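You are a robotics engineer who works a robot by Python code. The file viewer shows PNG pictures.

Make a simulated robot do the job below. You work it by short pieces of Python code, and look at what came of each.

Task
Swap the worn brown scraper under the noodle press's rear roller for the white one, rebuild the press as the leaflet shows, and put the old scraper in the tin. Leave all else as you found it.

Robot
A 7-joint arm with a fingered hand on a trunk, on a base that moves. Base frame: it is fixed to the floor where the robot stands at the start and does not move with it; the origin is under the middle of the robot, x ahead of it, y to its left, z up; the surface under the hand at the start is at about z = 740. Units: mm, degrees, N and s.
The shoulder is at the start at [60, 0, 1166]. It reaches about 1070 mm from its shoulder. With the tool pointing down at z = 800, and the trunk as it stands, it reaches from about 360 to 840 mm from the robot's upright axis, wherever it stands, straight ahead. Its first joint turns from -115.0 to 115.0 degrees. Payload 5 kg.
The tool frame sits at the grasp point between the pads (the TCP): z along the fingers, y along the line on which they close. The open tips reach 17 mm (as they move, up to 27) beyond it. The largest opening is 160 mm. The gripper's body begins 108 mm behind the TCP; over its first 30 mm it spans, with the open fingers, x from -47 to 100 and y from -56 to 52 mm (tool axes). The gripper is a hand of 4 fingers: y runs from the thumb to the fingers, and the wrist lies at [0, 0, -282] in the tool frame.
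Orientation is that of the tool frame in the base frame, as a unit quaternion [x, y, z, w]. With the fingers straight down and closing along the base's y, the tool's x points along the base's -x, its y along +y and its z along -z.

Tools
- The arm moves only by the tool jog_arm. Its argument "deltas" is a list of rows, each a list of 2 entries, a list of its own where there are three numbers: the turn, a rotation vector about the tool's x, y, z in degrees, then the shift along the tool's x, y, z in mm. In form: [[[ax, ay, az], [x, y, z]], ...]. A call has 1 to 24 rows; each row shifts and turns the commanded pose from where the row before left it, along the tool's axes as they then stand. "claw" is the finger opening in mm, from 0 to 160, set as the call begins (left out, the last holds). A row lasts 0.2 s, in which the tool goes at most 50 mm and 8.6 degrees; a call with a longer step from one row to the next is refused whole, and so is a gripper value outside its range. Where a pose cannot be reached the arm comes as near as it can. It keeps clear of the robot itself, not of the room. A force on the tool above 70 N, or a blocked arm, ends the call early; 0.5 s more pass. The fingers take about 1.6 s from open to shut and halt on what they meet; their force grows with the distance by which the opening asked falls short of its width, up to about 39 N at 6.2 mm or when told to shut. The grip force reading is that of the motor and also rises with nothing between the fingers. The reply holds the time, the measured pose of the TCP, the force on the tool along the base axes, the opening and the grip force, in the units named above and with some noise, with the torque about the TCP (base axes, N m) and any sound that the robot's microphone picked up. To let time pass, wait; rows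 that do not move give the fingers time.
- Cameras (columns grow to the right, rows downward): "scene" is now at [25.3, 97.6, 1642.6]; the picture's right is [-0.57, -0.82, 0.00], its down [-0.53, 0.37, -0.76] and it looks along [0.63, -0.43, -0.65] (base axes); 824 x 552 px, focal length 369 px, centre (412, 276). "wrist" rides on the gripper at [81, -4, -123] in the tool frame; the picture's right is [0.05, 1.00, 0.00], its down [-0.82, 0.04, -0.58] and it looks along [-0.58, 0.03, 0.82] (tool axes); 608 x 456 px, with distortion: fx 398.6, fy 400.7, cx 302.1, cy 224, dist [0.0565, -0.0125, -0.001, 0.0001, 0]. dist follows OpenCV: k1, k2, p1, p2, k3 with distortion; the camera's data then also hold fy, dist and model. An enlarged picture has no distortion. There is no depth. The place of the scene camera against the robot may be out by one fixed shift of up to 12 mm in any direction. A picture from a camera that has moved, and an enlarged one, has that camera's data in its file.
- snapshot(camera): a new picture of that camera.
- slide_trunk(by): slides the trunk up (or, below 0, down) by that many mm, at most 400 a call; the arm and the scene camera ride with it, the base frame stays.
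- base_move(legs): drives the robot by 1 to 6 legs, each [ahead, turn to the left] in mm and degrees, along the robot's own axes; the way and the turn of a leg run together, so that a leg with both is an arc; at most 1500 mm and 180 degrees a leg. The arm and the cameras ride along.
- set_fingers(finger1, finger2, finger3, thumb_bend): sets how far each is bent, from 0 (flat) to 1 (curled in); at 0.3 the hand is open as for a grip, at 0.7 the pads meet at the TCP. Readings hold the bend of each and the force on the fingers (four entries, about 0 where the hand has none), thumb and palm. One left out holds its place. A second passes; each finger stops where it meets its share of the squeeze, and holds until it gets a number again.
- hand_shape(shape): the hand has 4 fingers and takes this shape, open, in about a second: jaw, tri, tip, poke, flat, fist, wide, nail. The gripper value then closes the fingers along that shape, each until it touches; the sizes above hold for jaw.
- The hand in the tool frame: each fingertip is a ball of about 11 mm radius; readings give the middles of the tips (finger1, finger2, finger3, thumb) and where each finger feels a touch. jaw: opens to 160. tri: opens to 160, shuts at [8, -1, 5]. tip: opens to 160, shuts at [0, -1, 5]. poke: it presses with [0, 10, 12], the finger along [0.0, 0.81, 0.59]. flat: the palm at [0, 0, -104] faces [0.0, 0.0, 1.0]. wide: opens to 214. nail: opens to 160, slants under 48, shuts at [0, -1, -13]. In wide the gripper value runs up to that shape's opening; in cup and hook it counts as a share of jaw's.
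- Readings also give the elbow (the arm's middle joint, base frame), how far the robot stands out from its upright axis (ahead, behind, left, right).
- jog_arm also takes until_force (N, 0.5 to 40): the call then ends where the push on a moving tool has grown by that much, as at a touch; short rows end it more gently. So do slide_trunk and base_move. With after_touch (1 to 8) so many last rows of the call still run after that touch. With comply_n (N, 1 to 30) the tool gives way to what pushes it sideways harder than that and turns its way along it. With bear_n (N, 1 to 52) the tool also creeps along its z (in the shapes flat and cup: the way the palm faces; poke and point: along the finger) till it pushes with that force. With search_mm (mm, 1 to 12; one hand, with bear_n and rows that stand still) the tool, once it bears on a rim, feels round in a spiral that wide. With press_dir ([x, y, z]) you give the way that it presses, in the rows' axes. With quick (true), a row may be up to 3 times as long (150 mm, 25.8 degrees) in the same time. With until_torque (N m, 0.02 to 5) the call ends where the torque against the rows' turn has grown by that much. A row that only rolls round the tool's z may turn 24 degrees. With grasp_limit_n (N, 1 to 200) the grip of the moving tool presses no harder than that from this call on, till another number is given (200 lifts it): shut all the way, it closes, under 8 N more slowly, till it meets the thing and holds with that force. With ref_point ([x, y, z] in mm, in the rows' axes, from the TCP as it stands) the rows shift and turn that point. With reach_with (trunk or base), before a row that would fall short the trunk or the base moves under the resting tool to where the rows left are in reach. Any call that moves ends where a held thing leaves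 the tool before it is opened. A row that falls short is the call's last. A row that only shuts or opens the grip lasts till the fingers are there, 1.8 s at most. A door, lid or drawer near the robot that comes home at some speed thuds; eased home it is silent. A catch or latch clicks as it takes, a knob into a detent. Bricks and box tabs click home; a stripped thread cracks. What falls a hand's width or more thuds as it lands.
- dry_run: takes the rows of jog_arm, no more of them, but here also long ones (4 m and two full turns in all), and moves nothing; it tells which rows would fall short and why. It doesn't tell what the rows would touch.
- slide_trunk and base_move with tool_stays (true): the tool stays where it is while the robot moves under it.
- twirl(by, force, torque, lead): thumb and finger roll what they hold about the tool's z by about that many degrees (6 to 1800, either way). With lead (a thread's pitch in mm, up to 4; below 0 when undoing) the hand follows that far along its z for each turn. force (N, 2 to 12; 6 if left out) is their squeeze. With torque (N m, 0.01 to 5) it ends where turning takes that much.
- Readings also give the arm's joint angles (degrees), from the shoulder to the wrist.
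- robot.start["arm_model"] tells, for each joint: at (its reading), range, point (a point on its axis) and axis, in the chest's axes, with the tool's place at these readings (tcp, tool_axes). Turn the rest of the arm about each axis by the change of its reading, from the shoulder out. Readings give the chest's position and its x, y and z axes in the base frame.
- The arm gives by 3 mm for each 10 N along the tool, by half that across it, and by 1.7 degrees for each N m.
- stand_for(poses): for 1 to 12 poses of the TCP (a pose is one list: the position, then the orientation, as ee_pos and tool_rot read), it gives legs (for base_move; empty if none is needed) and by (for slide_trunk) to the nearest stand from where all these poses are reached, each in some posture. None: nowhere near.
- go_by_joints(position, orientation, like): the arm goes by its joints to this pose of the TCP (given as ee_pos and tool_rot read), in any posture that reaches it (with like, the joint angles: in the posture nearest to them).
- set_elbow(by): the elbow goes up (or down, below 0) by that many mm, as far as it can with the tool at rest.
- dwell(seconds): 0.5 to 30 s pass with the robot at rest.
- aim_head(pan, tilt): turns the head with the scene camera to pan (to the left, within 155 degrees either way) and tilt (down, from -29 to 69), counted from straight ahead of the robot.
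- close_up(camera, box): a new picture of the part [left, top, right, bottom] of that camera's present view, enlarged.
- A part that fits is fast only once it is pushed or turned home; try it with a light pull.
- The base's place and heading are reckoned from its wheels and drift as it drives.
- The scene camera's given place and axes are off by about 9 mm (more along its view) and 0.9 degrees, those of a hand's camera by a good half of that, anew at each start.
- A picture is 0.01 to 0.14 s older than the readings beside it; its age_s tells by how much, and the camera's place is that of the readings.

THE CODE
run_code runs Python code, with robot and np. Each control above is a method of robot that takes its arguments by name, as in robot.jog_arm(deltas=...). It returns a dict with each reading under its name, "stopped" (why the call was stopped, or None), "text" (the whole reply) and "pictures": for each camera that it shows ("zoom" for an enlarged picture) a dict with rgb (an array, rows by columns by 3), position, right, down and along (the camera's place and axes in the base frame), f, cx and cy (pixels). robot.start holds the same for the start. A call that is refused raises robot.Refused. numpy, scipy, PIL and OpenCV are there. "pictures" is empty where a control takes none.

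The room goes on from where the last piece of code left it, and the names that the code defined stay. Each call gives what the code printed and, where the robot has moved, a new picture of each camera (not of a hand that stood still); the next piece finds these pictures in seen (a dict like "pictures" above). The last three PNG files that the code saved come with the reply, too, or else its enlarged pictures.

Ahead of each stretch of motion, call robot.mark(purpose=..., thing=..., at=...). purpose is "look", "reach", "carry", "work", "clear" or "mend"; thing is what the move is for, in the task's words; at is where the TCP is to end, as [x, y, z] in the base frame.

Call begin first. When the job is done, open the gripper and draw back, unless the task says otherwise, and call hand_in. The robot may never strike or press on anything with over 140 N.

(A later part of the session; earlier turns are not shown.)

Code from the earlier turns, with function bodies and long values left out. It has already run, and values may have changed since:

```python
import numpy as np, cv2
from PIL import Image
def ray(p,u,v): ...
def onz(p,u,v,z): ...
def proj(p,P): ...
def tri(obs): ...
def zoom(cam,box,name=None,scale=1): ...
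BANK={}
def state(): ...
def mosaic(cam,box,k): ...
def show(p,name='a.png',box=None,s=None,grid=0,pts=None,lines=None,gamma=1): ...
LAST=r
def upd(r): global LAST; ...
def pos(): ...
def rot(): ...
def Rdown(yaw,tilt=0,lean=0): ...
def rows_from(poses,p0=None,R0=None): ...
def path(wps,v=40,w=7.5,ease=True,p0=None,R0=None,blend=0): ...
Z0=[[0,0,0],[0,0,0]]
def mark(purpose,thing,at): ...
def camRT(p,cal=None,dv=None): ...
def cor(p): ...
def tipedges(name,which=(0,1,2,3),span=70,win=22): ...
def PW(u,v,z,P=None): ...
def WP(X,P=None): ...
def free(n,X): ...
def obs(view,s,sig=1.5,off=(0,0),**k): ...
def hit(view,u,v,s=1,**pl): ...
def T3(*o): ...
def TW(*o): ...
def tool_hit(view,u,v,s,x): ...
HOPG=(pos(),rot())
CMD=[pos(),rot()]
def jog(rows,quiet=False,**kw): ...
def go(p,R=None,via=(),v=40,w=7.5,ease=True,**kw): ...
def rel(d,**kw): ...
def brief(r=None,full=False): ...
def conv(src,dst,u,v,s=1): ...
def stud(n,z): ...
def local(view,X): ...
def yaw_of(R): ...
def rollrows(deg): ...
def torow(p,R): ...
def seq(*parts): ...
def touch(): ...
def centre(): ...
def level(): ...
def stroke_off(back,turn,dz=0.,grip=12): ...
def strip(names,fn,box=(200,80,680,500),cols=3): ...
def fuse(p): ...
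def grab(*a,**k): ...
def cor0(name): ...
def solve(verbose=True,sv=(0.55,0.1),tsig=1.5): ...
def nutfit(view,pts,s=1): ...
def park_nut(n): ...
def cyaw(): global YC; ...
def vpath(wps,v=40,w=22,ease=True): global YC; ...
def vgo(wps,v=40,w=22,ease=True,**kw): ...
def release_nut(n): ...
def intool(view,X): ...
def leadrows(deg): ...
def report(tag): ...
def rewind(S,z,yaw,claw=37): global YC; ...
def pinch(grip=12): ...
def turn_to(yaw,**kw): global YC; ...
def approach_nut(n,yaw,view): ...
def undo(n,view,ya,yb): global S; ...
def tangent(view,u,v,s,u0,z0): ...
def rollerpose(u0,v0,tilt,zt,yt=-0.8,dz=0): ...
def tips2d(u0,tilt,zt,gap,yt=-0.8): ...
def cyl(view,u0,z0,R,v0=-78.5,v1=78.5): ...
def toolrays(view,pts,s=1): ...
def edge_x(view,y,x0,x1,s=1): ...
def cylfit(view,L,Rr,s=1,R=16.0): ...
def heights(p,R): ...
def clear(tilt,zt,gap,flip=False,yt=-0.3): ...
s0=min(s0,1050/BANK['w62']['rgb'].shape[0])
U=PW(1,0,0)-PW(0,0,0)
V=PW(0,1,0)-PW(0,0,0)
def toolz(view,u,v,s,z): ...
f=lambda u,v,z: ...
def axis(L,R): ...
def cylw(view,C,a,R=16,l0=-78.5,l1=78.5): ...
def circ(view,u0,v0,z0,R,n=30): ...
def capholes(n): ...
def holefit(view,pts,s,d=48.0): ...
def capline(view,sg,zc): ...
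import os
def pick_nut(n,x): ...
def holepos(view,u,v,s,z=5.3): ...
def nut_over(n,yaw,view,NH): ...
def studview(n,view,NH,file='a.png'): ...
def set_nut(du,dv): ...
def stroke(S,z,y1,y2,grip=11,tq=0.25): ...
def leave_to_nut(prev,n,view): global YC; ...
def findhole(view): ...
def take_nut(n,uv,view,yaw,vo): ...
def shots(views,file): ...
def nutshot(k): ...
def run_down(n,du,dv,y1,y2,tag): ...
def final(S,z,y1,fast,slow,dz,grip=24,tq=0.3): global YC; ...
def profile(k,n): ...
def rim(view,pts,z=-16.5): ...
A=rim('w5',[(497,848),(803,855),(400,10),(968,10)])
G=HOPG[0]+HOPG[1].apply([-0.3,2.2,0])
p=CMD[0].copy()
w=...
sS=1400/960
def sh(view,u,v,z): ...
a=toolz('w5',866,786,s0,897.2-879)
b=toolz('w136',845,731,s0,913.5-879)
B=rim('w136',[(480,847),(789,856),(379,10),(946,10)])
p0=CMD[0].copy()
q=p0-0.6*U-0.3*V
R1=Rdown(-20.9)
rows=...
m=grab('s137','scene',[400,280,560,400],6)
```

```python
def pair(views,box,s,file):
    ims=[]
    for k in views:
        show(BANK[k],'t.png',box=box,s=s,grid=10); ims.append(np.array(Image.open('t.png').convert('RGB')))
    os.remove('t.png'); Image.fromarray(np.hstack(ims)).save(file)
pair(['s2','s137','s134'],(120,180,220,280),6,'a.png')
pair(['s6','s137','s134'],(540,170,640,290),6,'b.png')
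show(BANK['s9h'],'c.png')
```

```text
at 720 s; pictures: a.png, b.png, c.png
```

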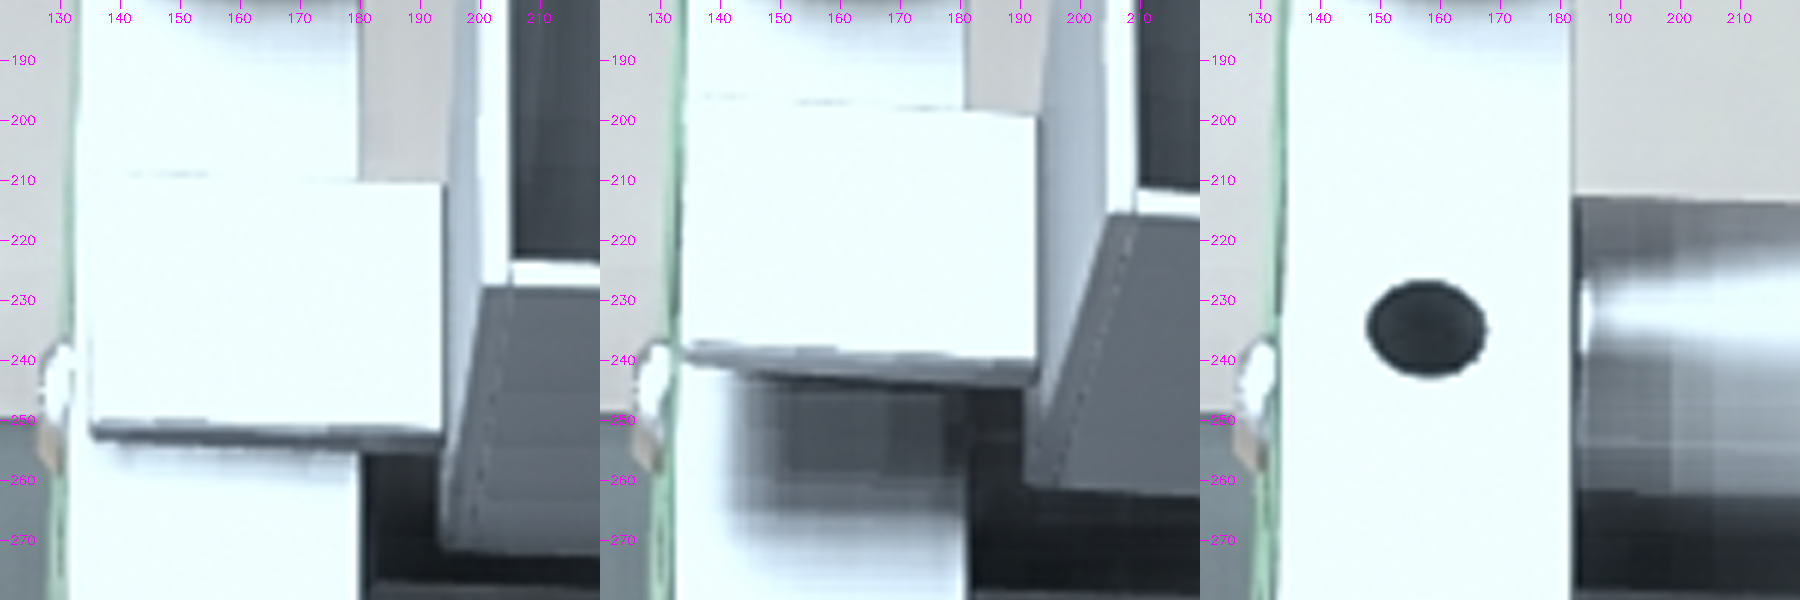

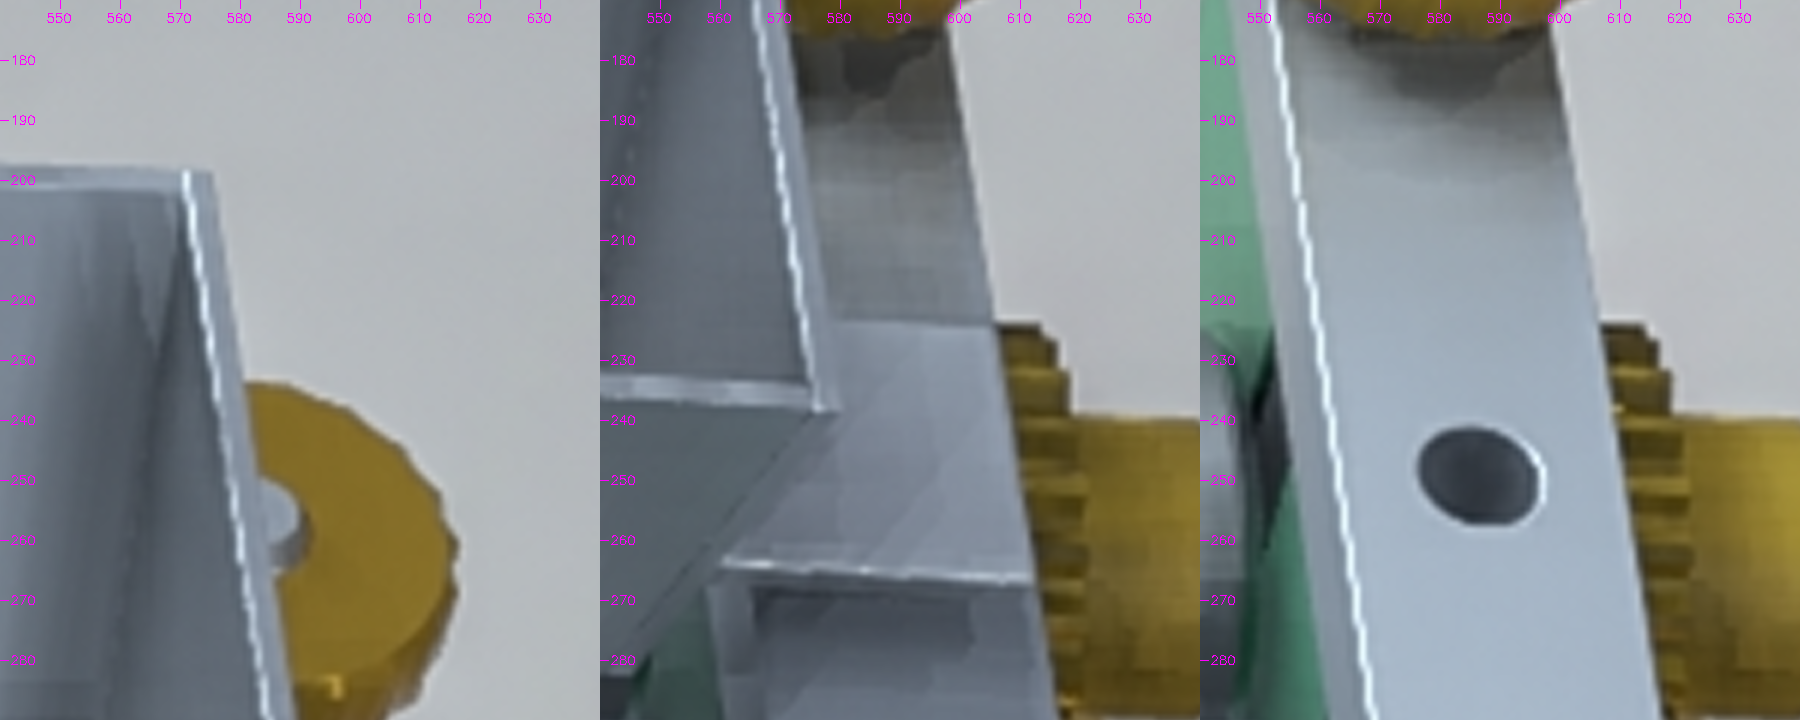

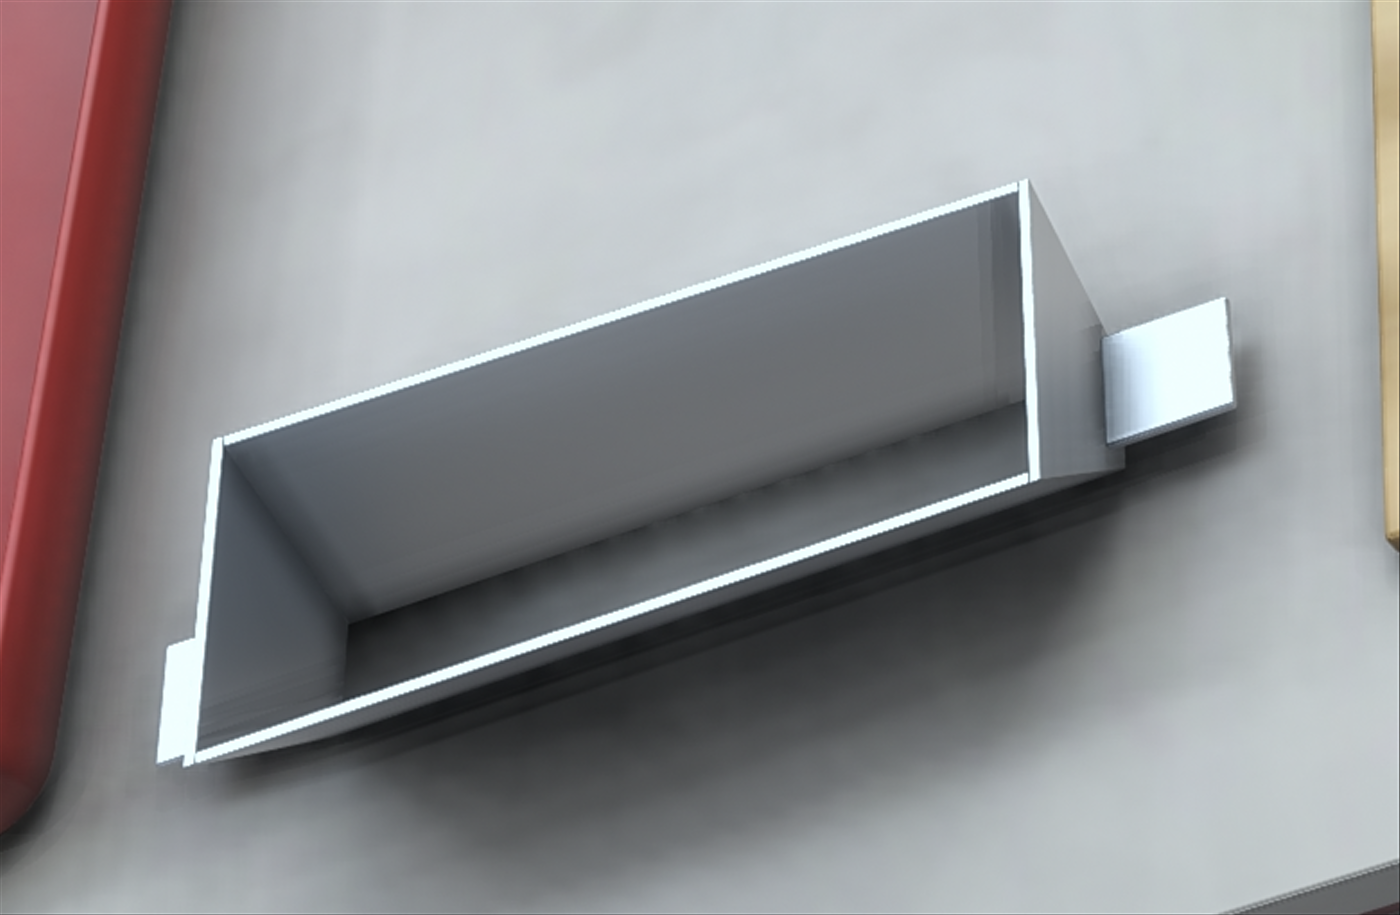

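```python
def shp(view,u,v,z):
    c=BANK[view]; o,d=ray(c,u,v); return WP(o+d*(z-o[2])/d[2])
def dark_centroid(view,box,thr):
    l,t,r_,b=box; g=BANK[view]['rgb'][t:b,l:r_].astype(float).mean(2); w=np.clip((thr-g)/15,0,1); yy,xx=np.mgrid[t:b,l:r_]
    return (w*xx).sum()/w.sum(),(w*yy).sum()/w.sum(),w.sum()
def bright_centroid(view,box,thr):
    l,t,r_,b=box; g=BANK[view]['rgb'][t:b,l:r_,2].astype(float); w=np.clip((g-thr)/15,0,1); yy,xx=np.mgrid[t:b,l:r_]
    return (w*xx).sum()/w.sum(),(w*yy).sum()/w.sum(),w.sum()
for k in ('s8','s134'):
    L=dark_centroid(k,(144,222,172,248),150); R=dark_centroid(k,(572,238,602,262),140)
    st=[bright_centroid(k,b,185) for b in [(148,112,172,132),(143,431,168,452),(570,128,594,148),(617,448,642,470)]]
    print(k,'holes',shp(k,*L[:2],863).round(2),shp(k,*R[:2],863).round(2),round(L[2]),round(R[2]))
    print('  studs',[shp(k,*x[:2],879).round(2)[:2].tolist() for x in st])
print('as found tabL',shp('s2',135.2,250,866).round(2),shp('s2',194,251.5,866).round(2),shp('s2',194,210.5,866).round(2))
for z in (872,873,874): print('now tabL',shp('s137',133.6,237,z+0.5).round(2),shp('s137',193.3,239.8,z-0.5).round(2),shp('s137',193.3,199,z-0.5).round(2))
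print('now tabR',shp('s137',612.3,265.5,866).round(2),shp('s137',606,224,866).round(2))
r=robot.snapshot(camera='wrist'); print(LAST['wrist_force'] if 'wrist_force' in LAST else LAST.keys())
```

```text
s8 holes [ 18.62  93.79 863.  ] [ 19.17 -87.16 863.  ] 254 264
  studs [[66.28, 94.62], [-89.45, 92.96], [64.77, -84.01], [-89.08, -87.51]]
s134 holes [ 18.06  93.2  863.  ] [ 18.72 -86.56 863.  ] 255 260
  studs [[66.1, 94.69], [-89.7, 93.08], [64.33, -84.14], [-89.15, -87.5]]
as found tabL [  7.91 102.45 866.  ] [  8.27  77.88 866.  ] [ 29.37  78.06 866.  ]
now tabL [  9.73 103.05 872.5 ] [ 10.15  78.19 871.5 ] [ 31.12  78.37 871.5 ]
now tabL [  9.02 103.05 873.5 ] [  9.44  78.22 872.5 ] [ 30.39  78.4  872.5 ]
now tabL [  8.31 103.05 874.5 ] [  8.73  78.26 873.5 ] [ 29.65  78.44 873.5 ]
now tabR [  8.94 -95.96 866.  ] [ 30.03 -95.79 866.  ]
dict_keys(['stopped', 'text', 'time', 'ee_pos', 'tool_rot', 'contact_force', 'wrist_torque', 'finger_gap', 'finger_force', 'shape', 'bend', 'finger forces', 'fingertips', 'touch', 'joint angles', 'elbow', "joints allow a turn about the tool's z of", 'trunk travel left (down, up)', 'robot x, y, heading', 'stands out', 'chest position', 'chest axes', 'head pan, tilt', 'stopped in row 7', 'pictures'])
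at 720 s; pictures: none, as the robot has not moved
```

```python
mark('mend','hopper',np.r_[(CMD[0]-1.5*V-0.4*U)[:2],897.2])
rows=[[[0,0,-0.04],[-0.4,-0.1,0]] for _ in range(4)]+[Z0]*3
r=jog(rows,bear_n=3,quiet=True); report('ease'); print(r['text'][:300])
m=grab('w138'); show(m,'a.png')
m=grab('s138','scene',[400,280,560,400],6); show(m,'b.png')
pair(['s2','s137','s138'],(120,180,220,280),6,'c.png')
```

```text
ease t 721.1 uvz [ 31.2  -0.6 897.8] yaw -21 F [2.9, -2.7, 1.2] Tz 0.08 gap 38.6 touch [[30.7, 20.2, 4.3], [0.8, 21.5, 3.5], [-29.5, 21.0, 4.8], [-0.1, -26.3, 0.6]] j7 -10.1  []
time: 721.1
ee_pos: [741.0, -234.1, 897.8]
tool_rot: [0.823, 0.568, 0.0, 0.001]
contact_force: [2.9, -2.7, 1.2]
mean force: [1.5, -1.48, 2.11]
wrist_torque: [-0.05, -0.09, 0.08]
finger_gap: 38.6
finger_force: 15.0
shape: jaw
bend: [0.62, 0.62, 0.62, 0.59]
finger forces: [3.5, 3.8, 5.1, 0.0, 10.7, 0.
at 721 s; pictures: scene, wrist, a.png, b.png, c.png
```

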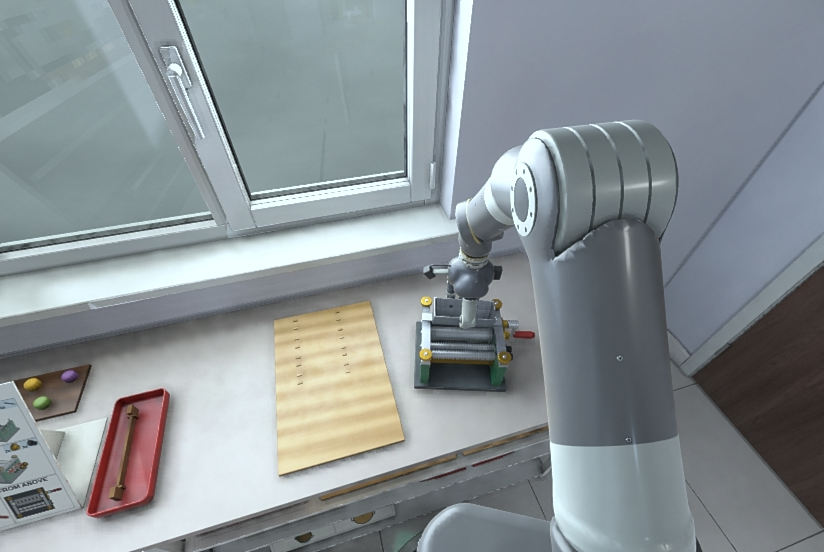

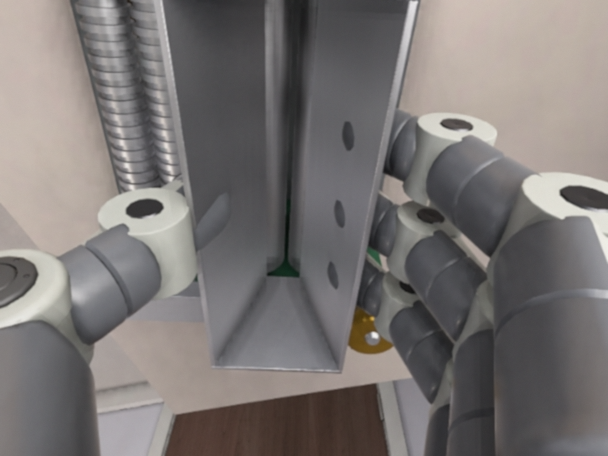

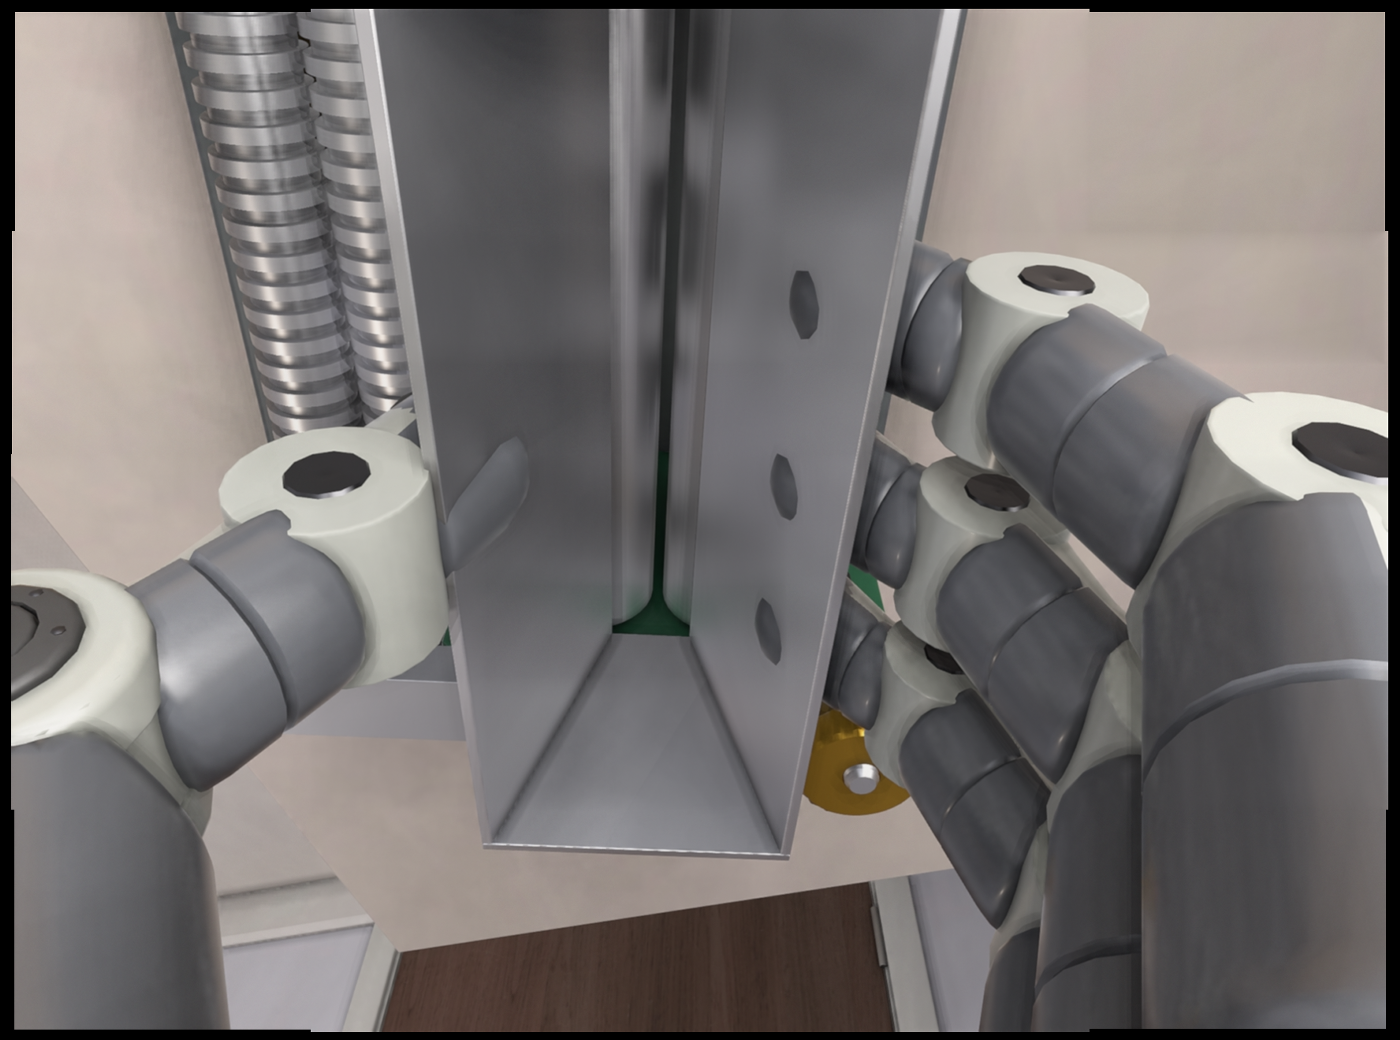

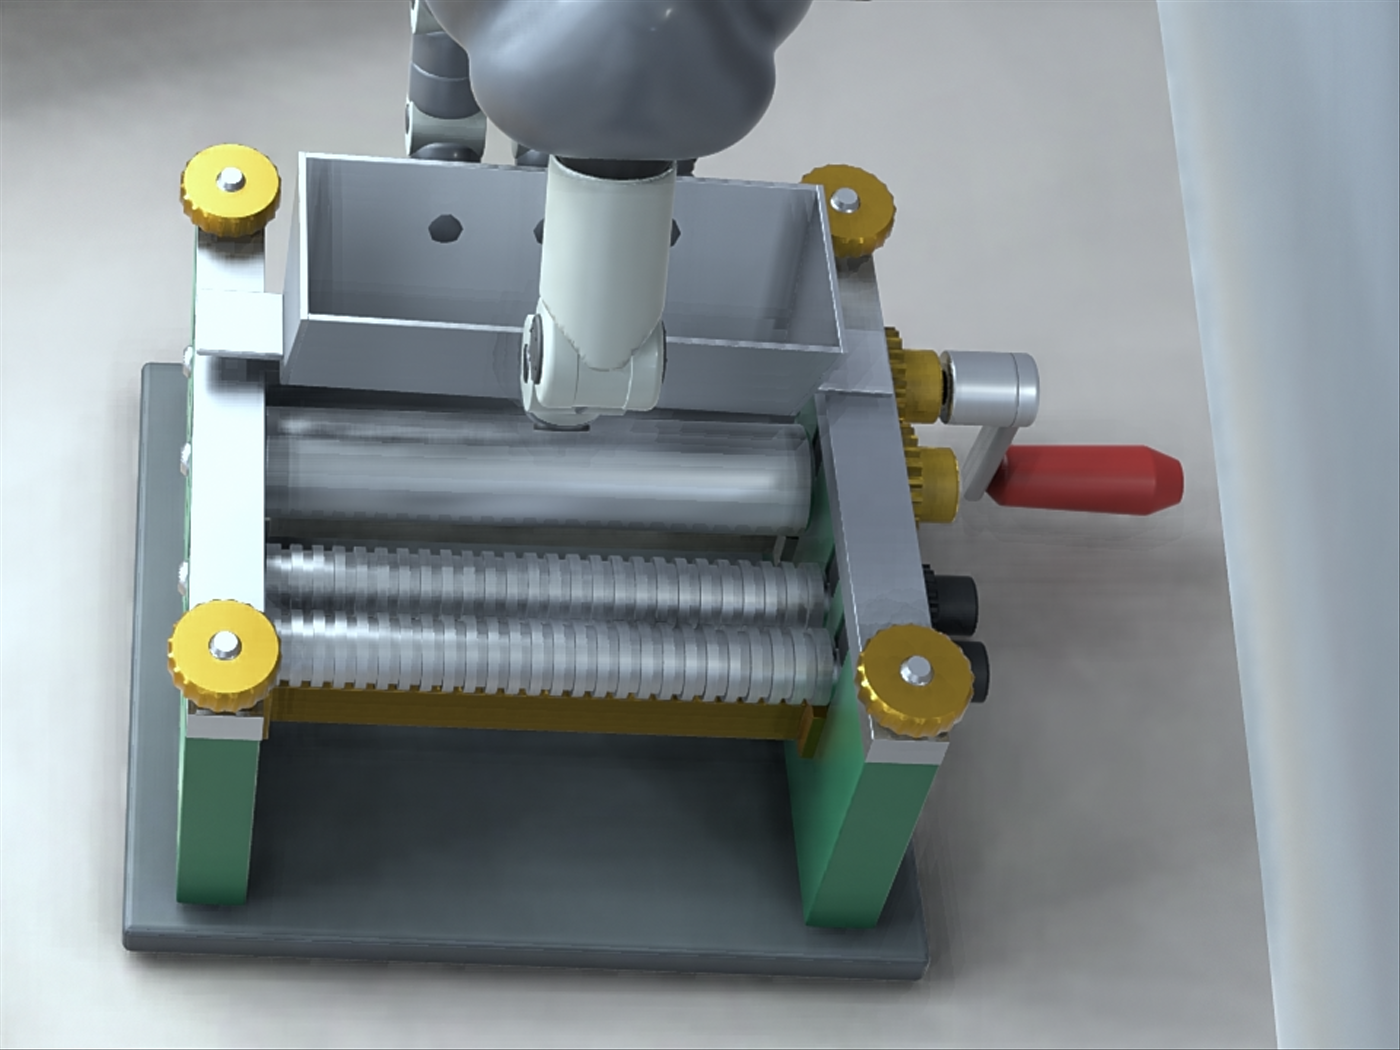

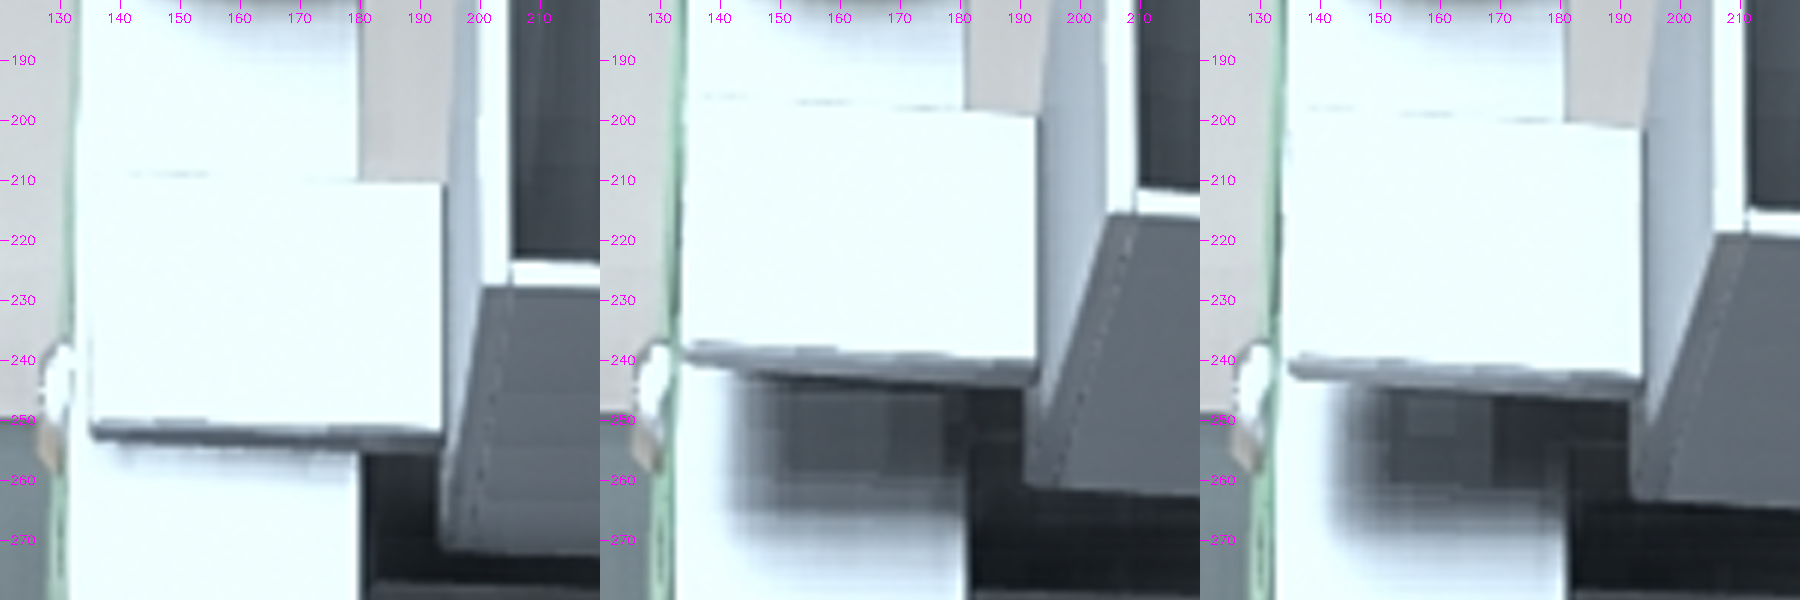

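```python
rows=[[[0,0,0],[-0.3,0.12,0]] for _ in range(3)]+[Z0]*5
r=jog(rows,bear_n=5,quiet=True); report('ease'); print(r['text'][:170])
m=grab('w139'); show(m,'a.png')
m=grab('s139','scene',[400,280,560,400],6); show(m,'b.png')
pair(['s2','s138','s139'],(120,180,220,280),6,'c.png')
```

```text
ease t 722.9 uvz [ 31.5  -0.1 892.5] yaw -21 F [1.4, 1.6, -0.8] Tz 0.03 gap 38.3 touch [[29.9, 19.7, 4.2], [0.2, 19.9, 4.6], [-29.9, 20.2, 4.0], [-0.6, -25.7, 0.0]] j7 -10.0  []
time: 722.9
ee_pos: [741.5, -233.7, 892.5]
tool_rot: [0.824, 0.567, 0.0, 0.0]
contact_force: [1.4, 1.6, -0.8]
mean force: [2.79, 1.14, 0.58]
wrist_torque: [-0.08, 0.0, 0.
at 723 s; pictures: scene, wrist, a.png, b.png, c.png
```

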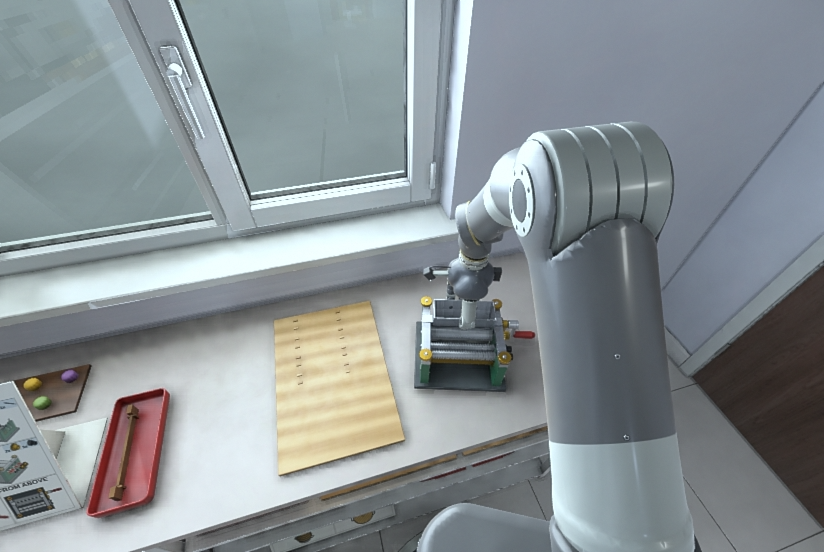

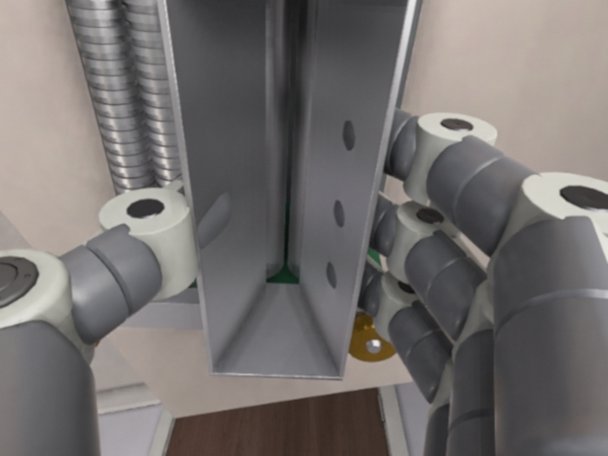

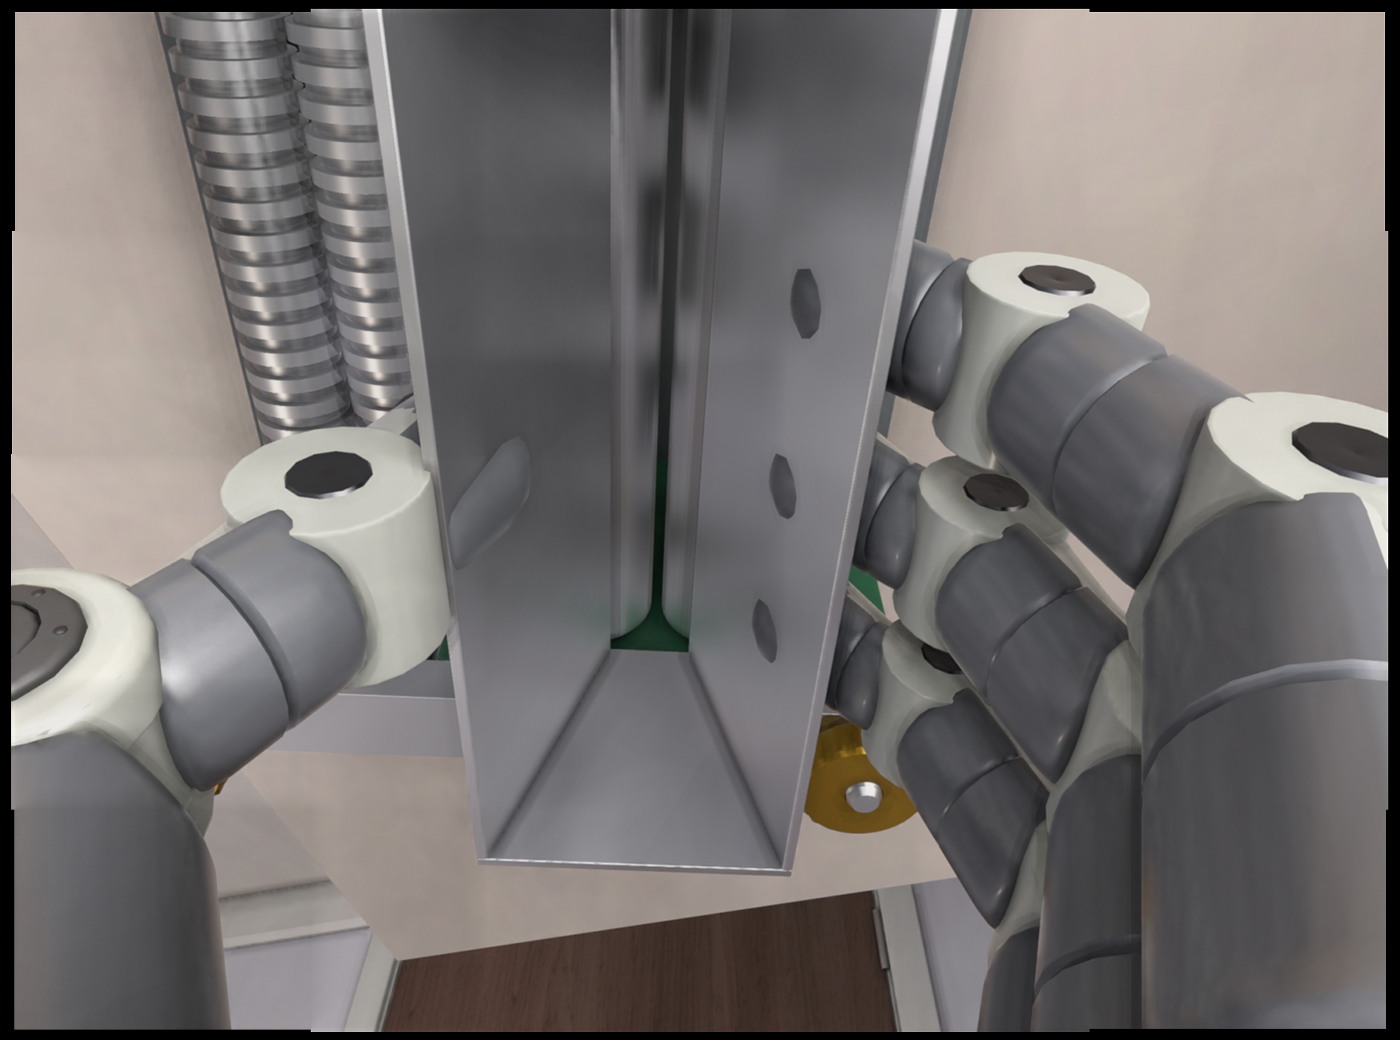

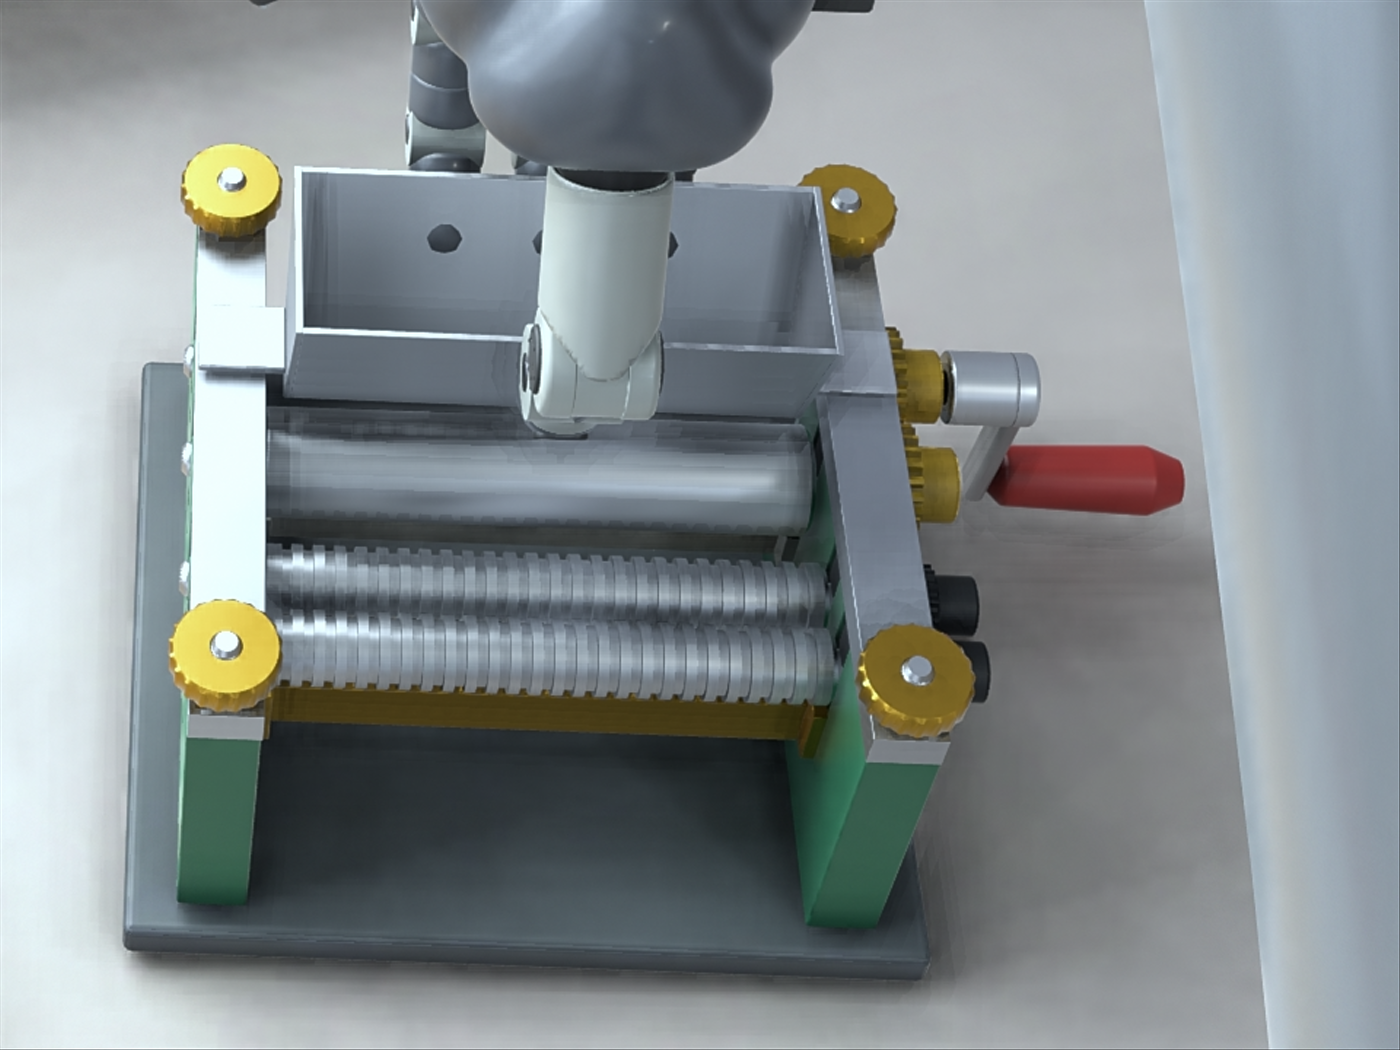

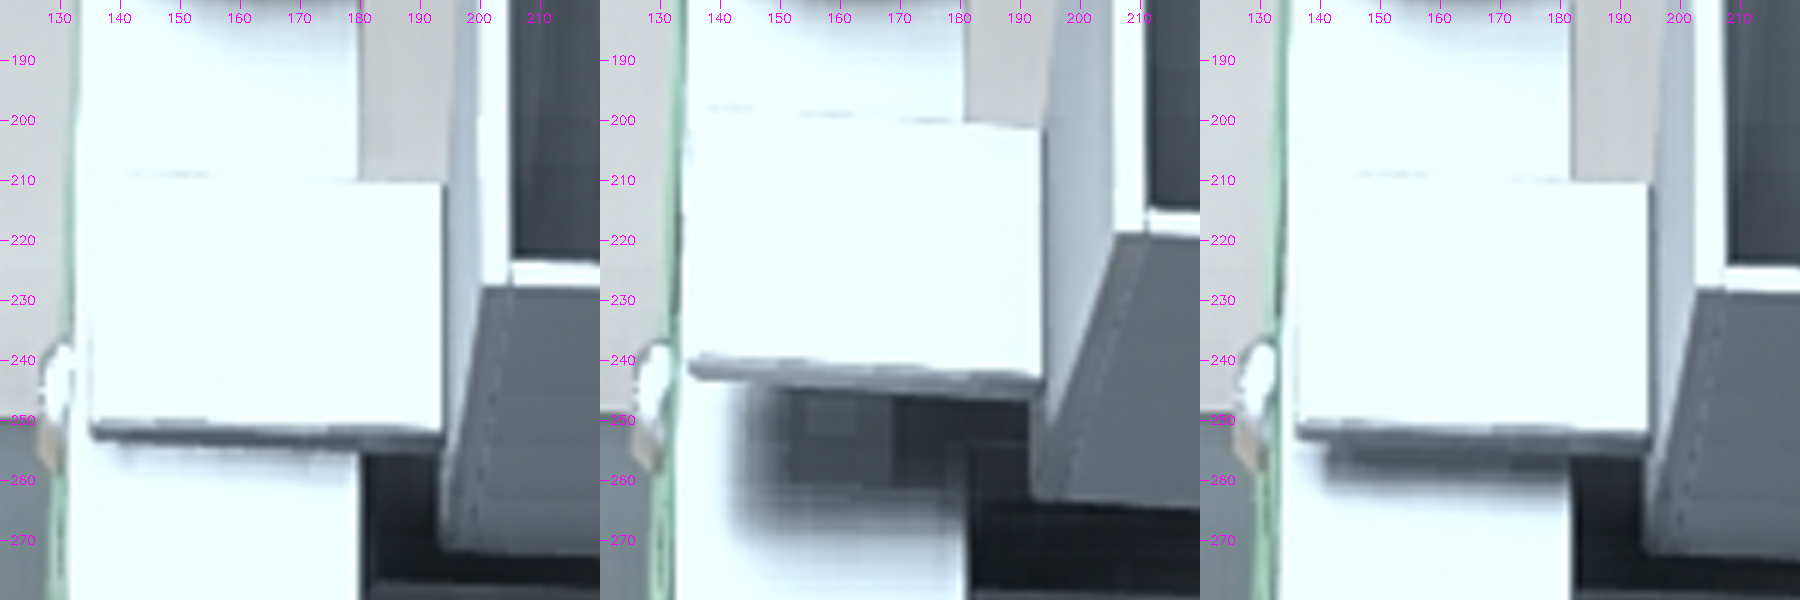

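```python
mark('work','hopper',CMD[0]-[0,0,1.5])
r=jog([[[0,0,0],[0.15,0.25,0]]]*2+[Z0]*3,bear_n=5,quiet=True); report('home'); print(r['text'][:170])
m=grab('s140','scene',[400,280,560,400],6); show(m,'b.png')
pair(['s2','s139','s140'],(120,180,220,280),6,'c.png')
```

```text
home t 724.3 uvz [ 31.9  -0.4 889.4] yaw -21 F [2.0, 1.8, 0.5] Tz -0.01 gap 37.7 touch [[30.3, 20.2, 3.3], [-0.6, 18.9, 4.5], [-29.5, 18.9, 3.7], [0.2, -25.2, 1.7]] j7 -9.9  []
time: 724.3
ee_pos: [741.8, -234.2, 889.4]
tool_rot: [0.824, 0.567, 0.0, 0.0]
contact_force: [2.0, 1.8, 0.5]
mean force: [1.32, 1.75, 1.68]
wrist_torque: [-0.02, 0.0, -0.
at 724 s; pictures: scene, wrist, b.png, c.png
```

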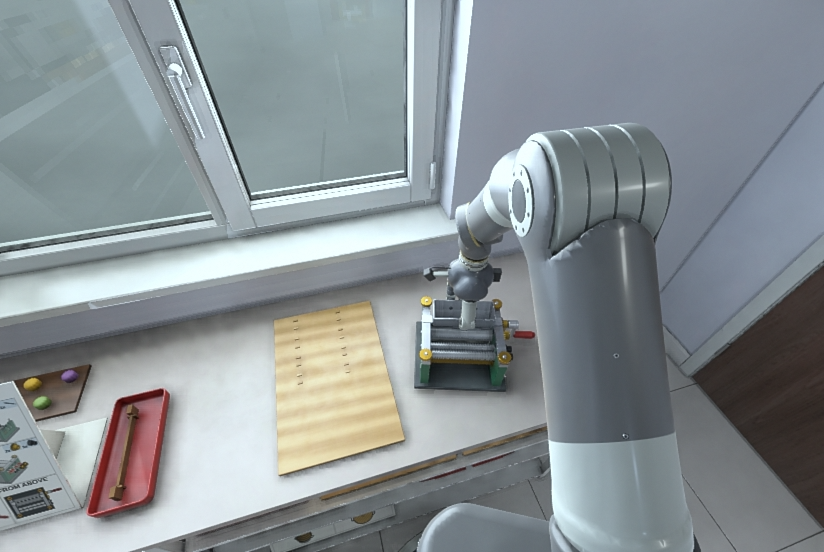

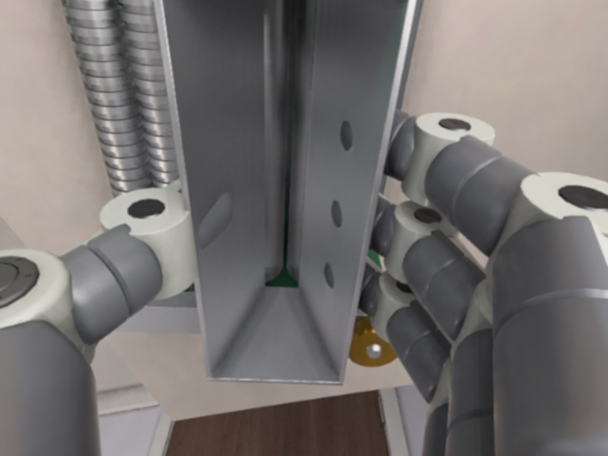

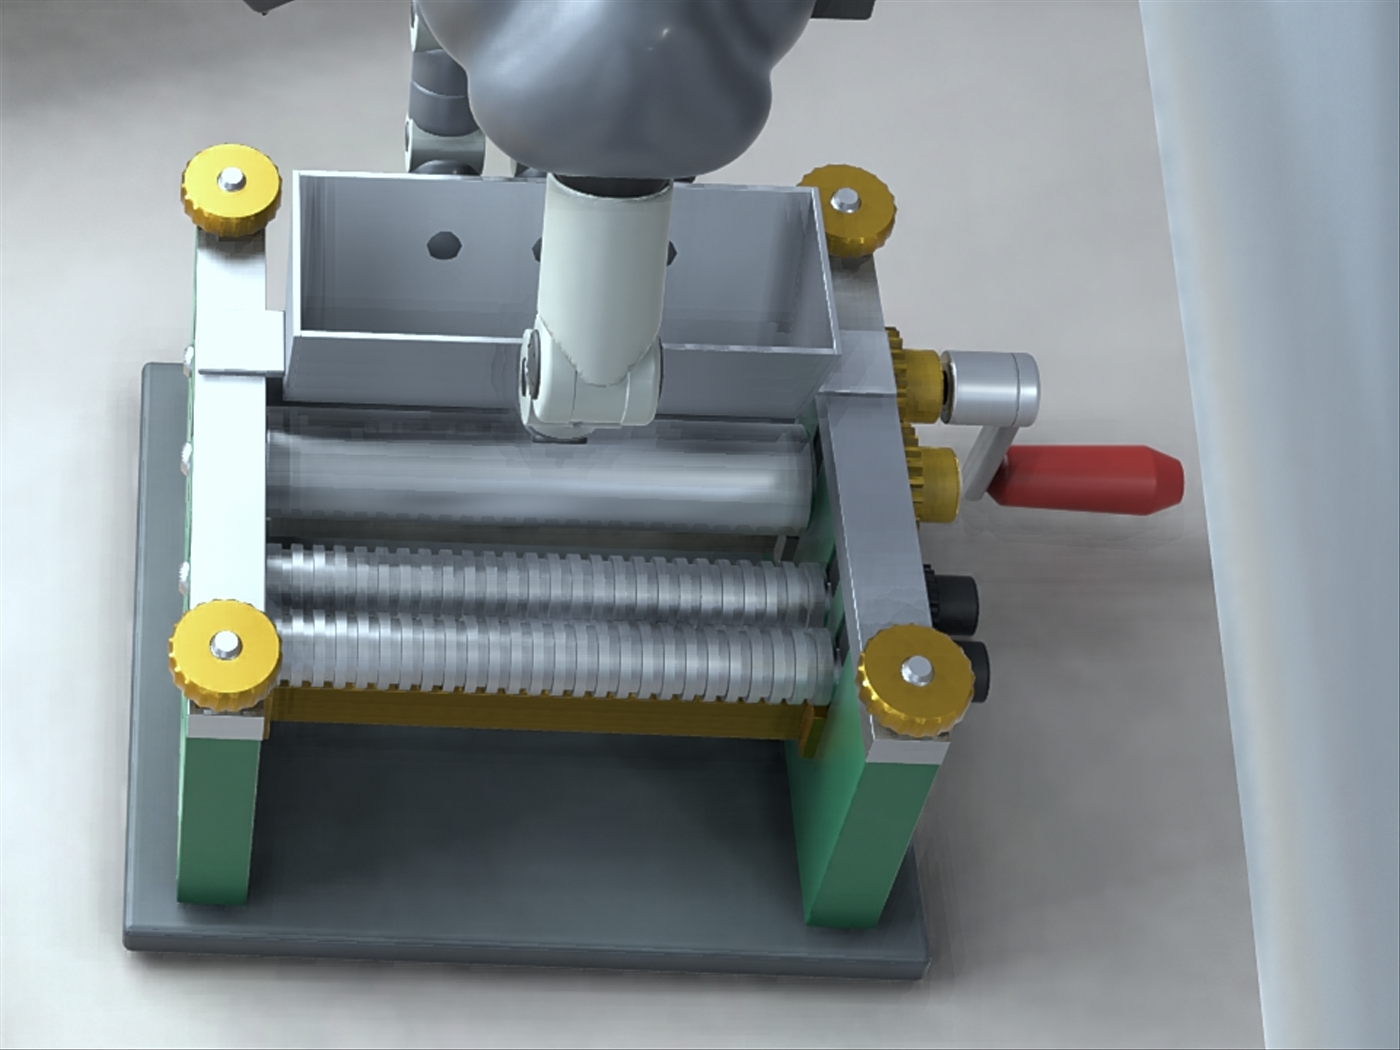

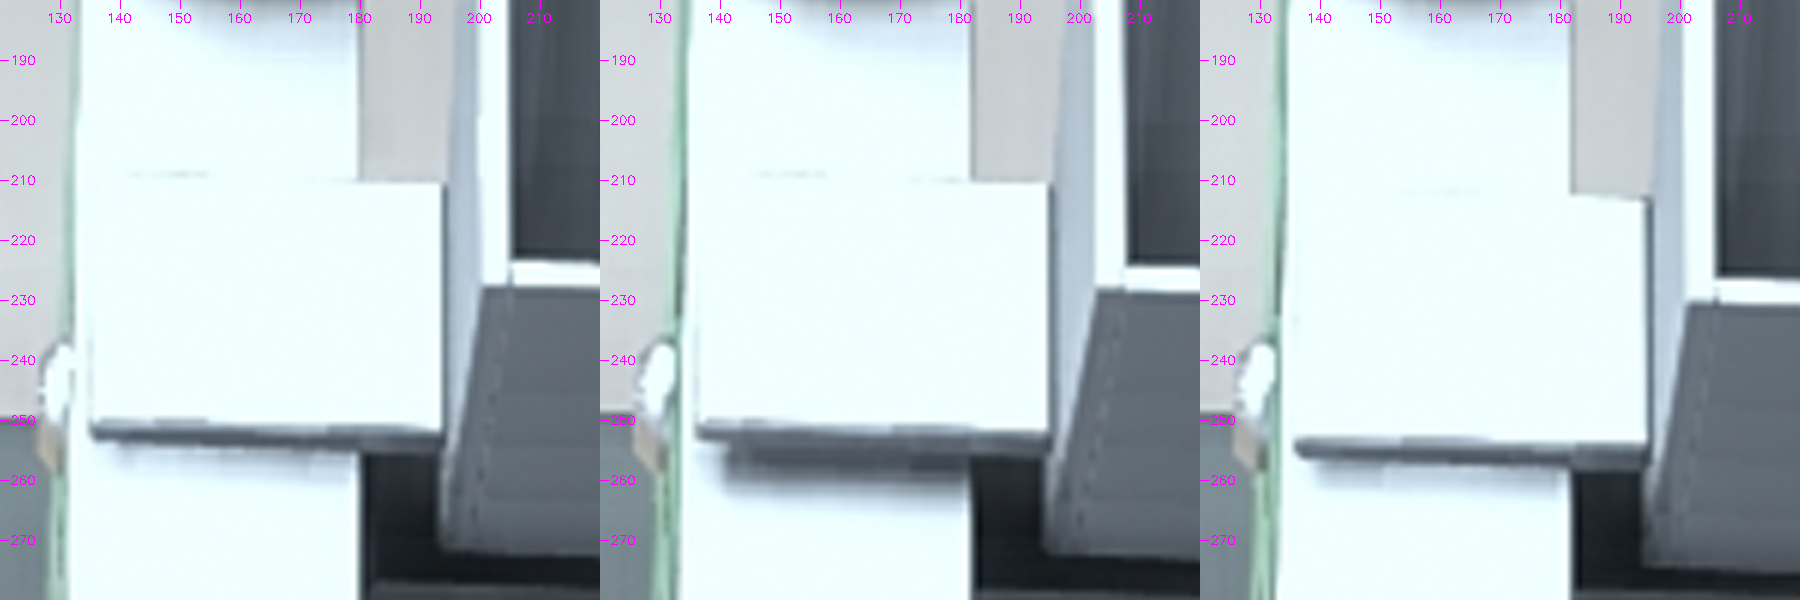

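```python
E=PW(-70,-20,1050)
mark('clear','hopper',E)
r=jog([Z0]*3,claw=84,quiet=True); report('open')
p=CMD[0].copy(); YC=-21
r=jog(vpath([(p+[0,0,25],None),(p+[0,0,70],None),(PW(-15,-8,1020),None),(E,None)],v=24),quiet=True); report('clear')
m=grab('w141'); show(m,'a.png')
m=grab('s141','scene',[400,280,560,400],6); show(m,'b.png')
m=grab('s141t','scene',[70,375,190,530],6); show(m,'c.png')
```

```text
open t 726.1 uvz [ 32.   -1.  889.3] yaw -21 F [0.6, -0.4, 0.1] Tz 0.02 gap 82.8 touch None j7 -10.0  []
clear t 728.5 uvz [ -72.4  -21.6 1048.1] yaw -21 F [-0.1, -0.2, 0.4] Tz 0.0 gap 82.7 touch None j7 -12.2  []
at 729 s; pictures: scene, wrist, a.png, b.png, c.png
```

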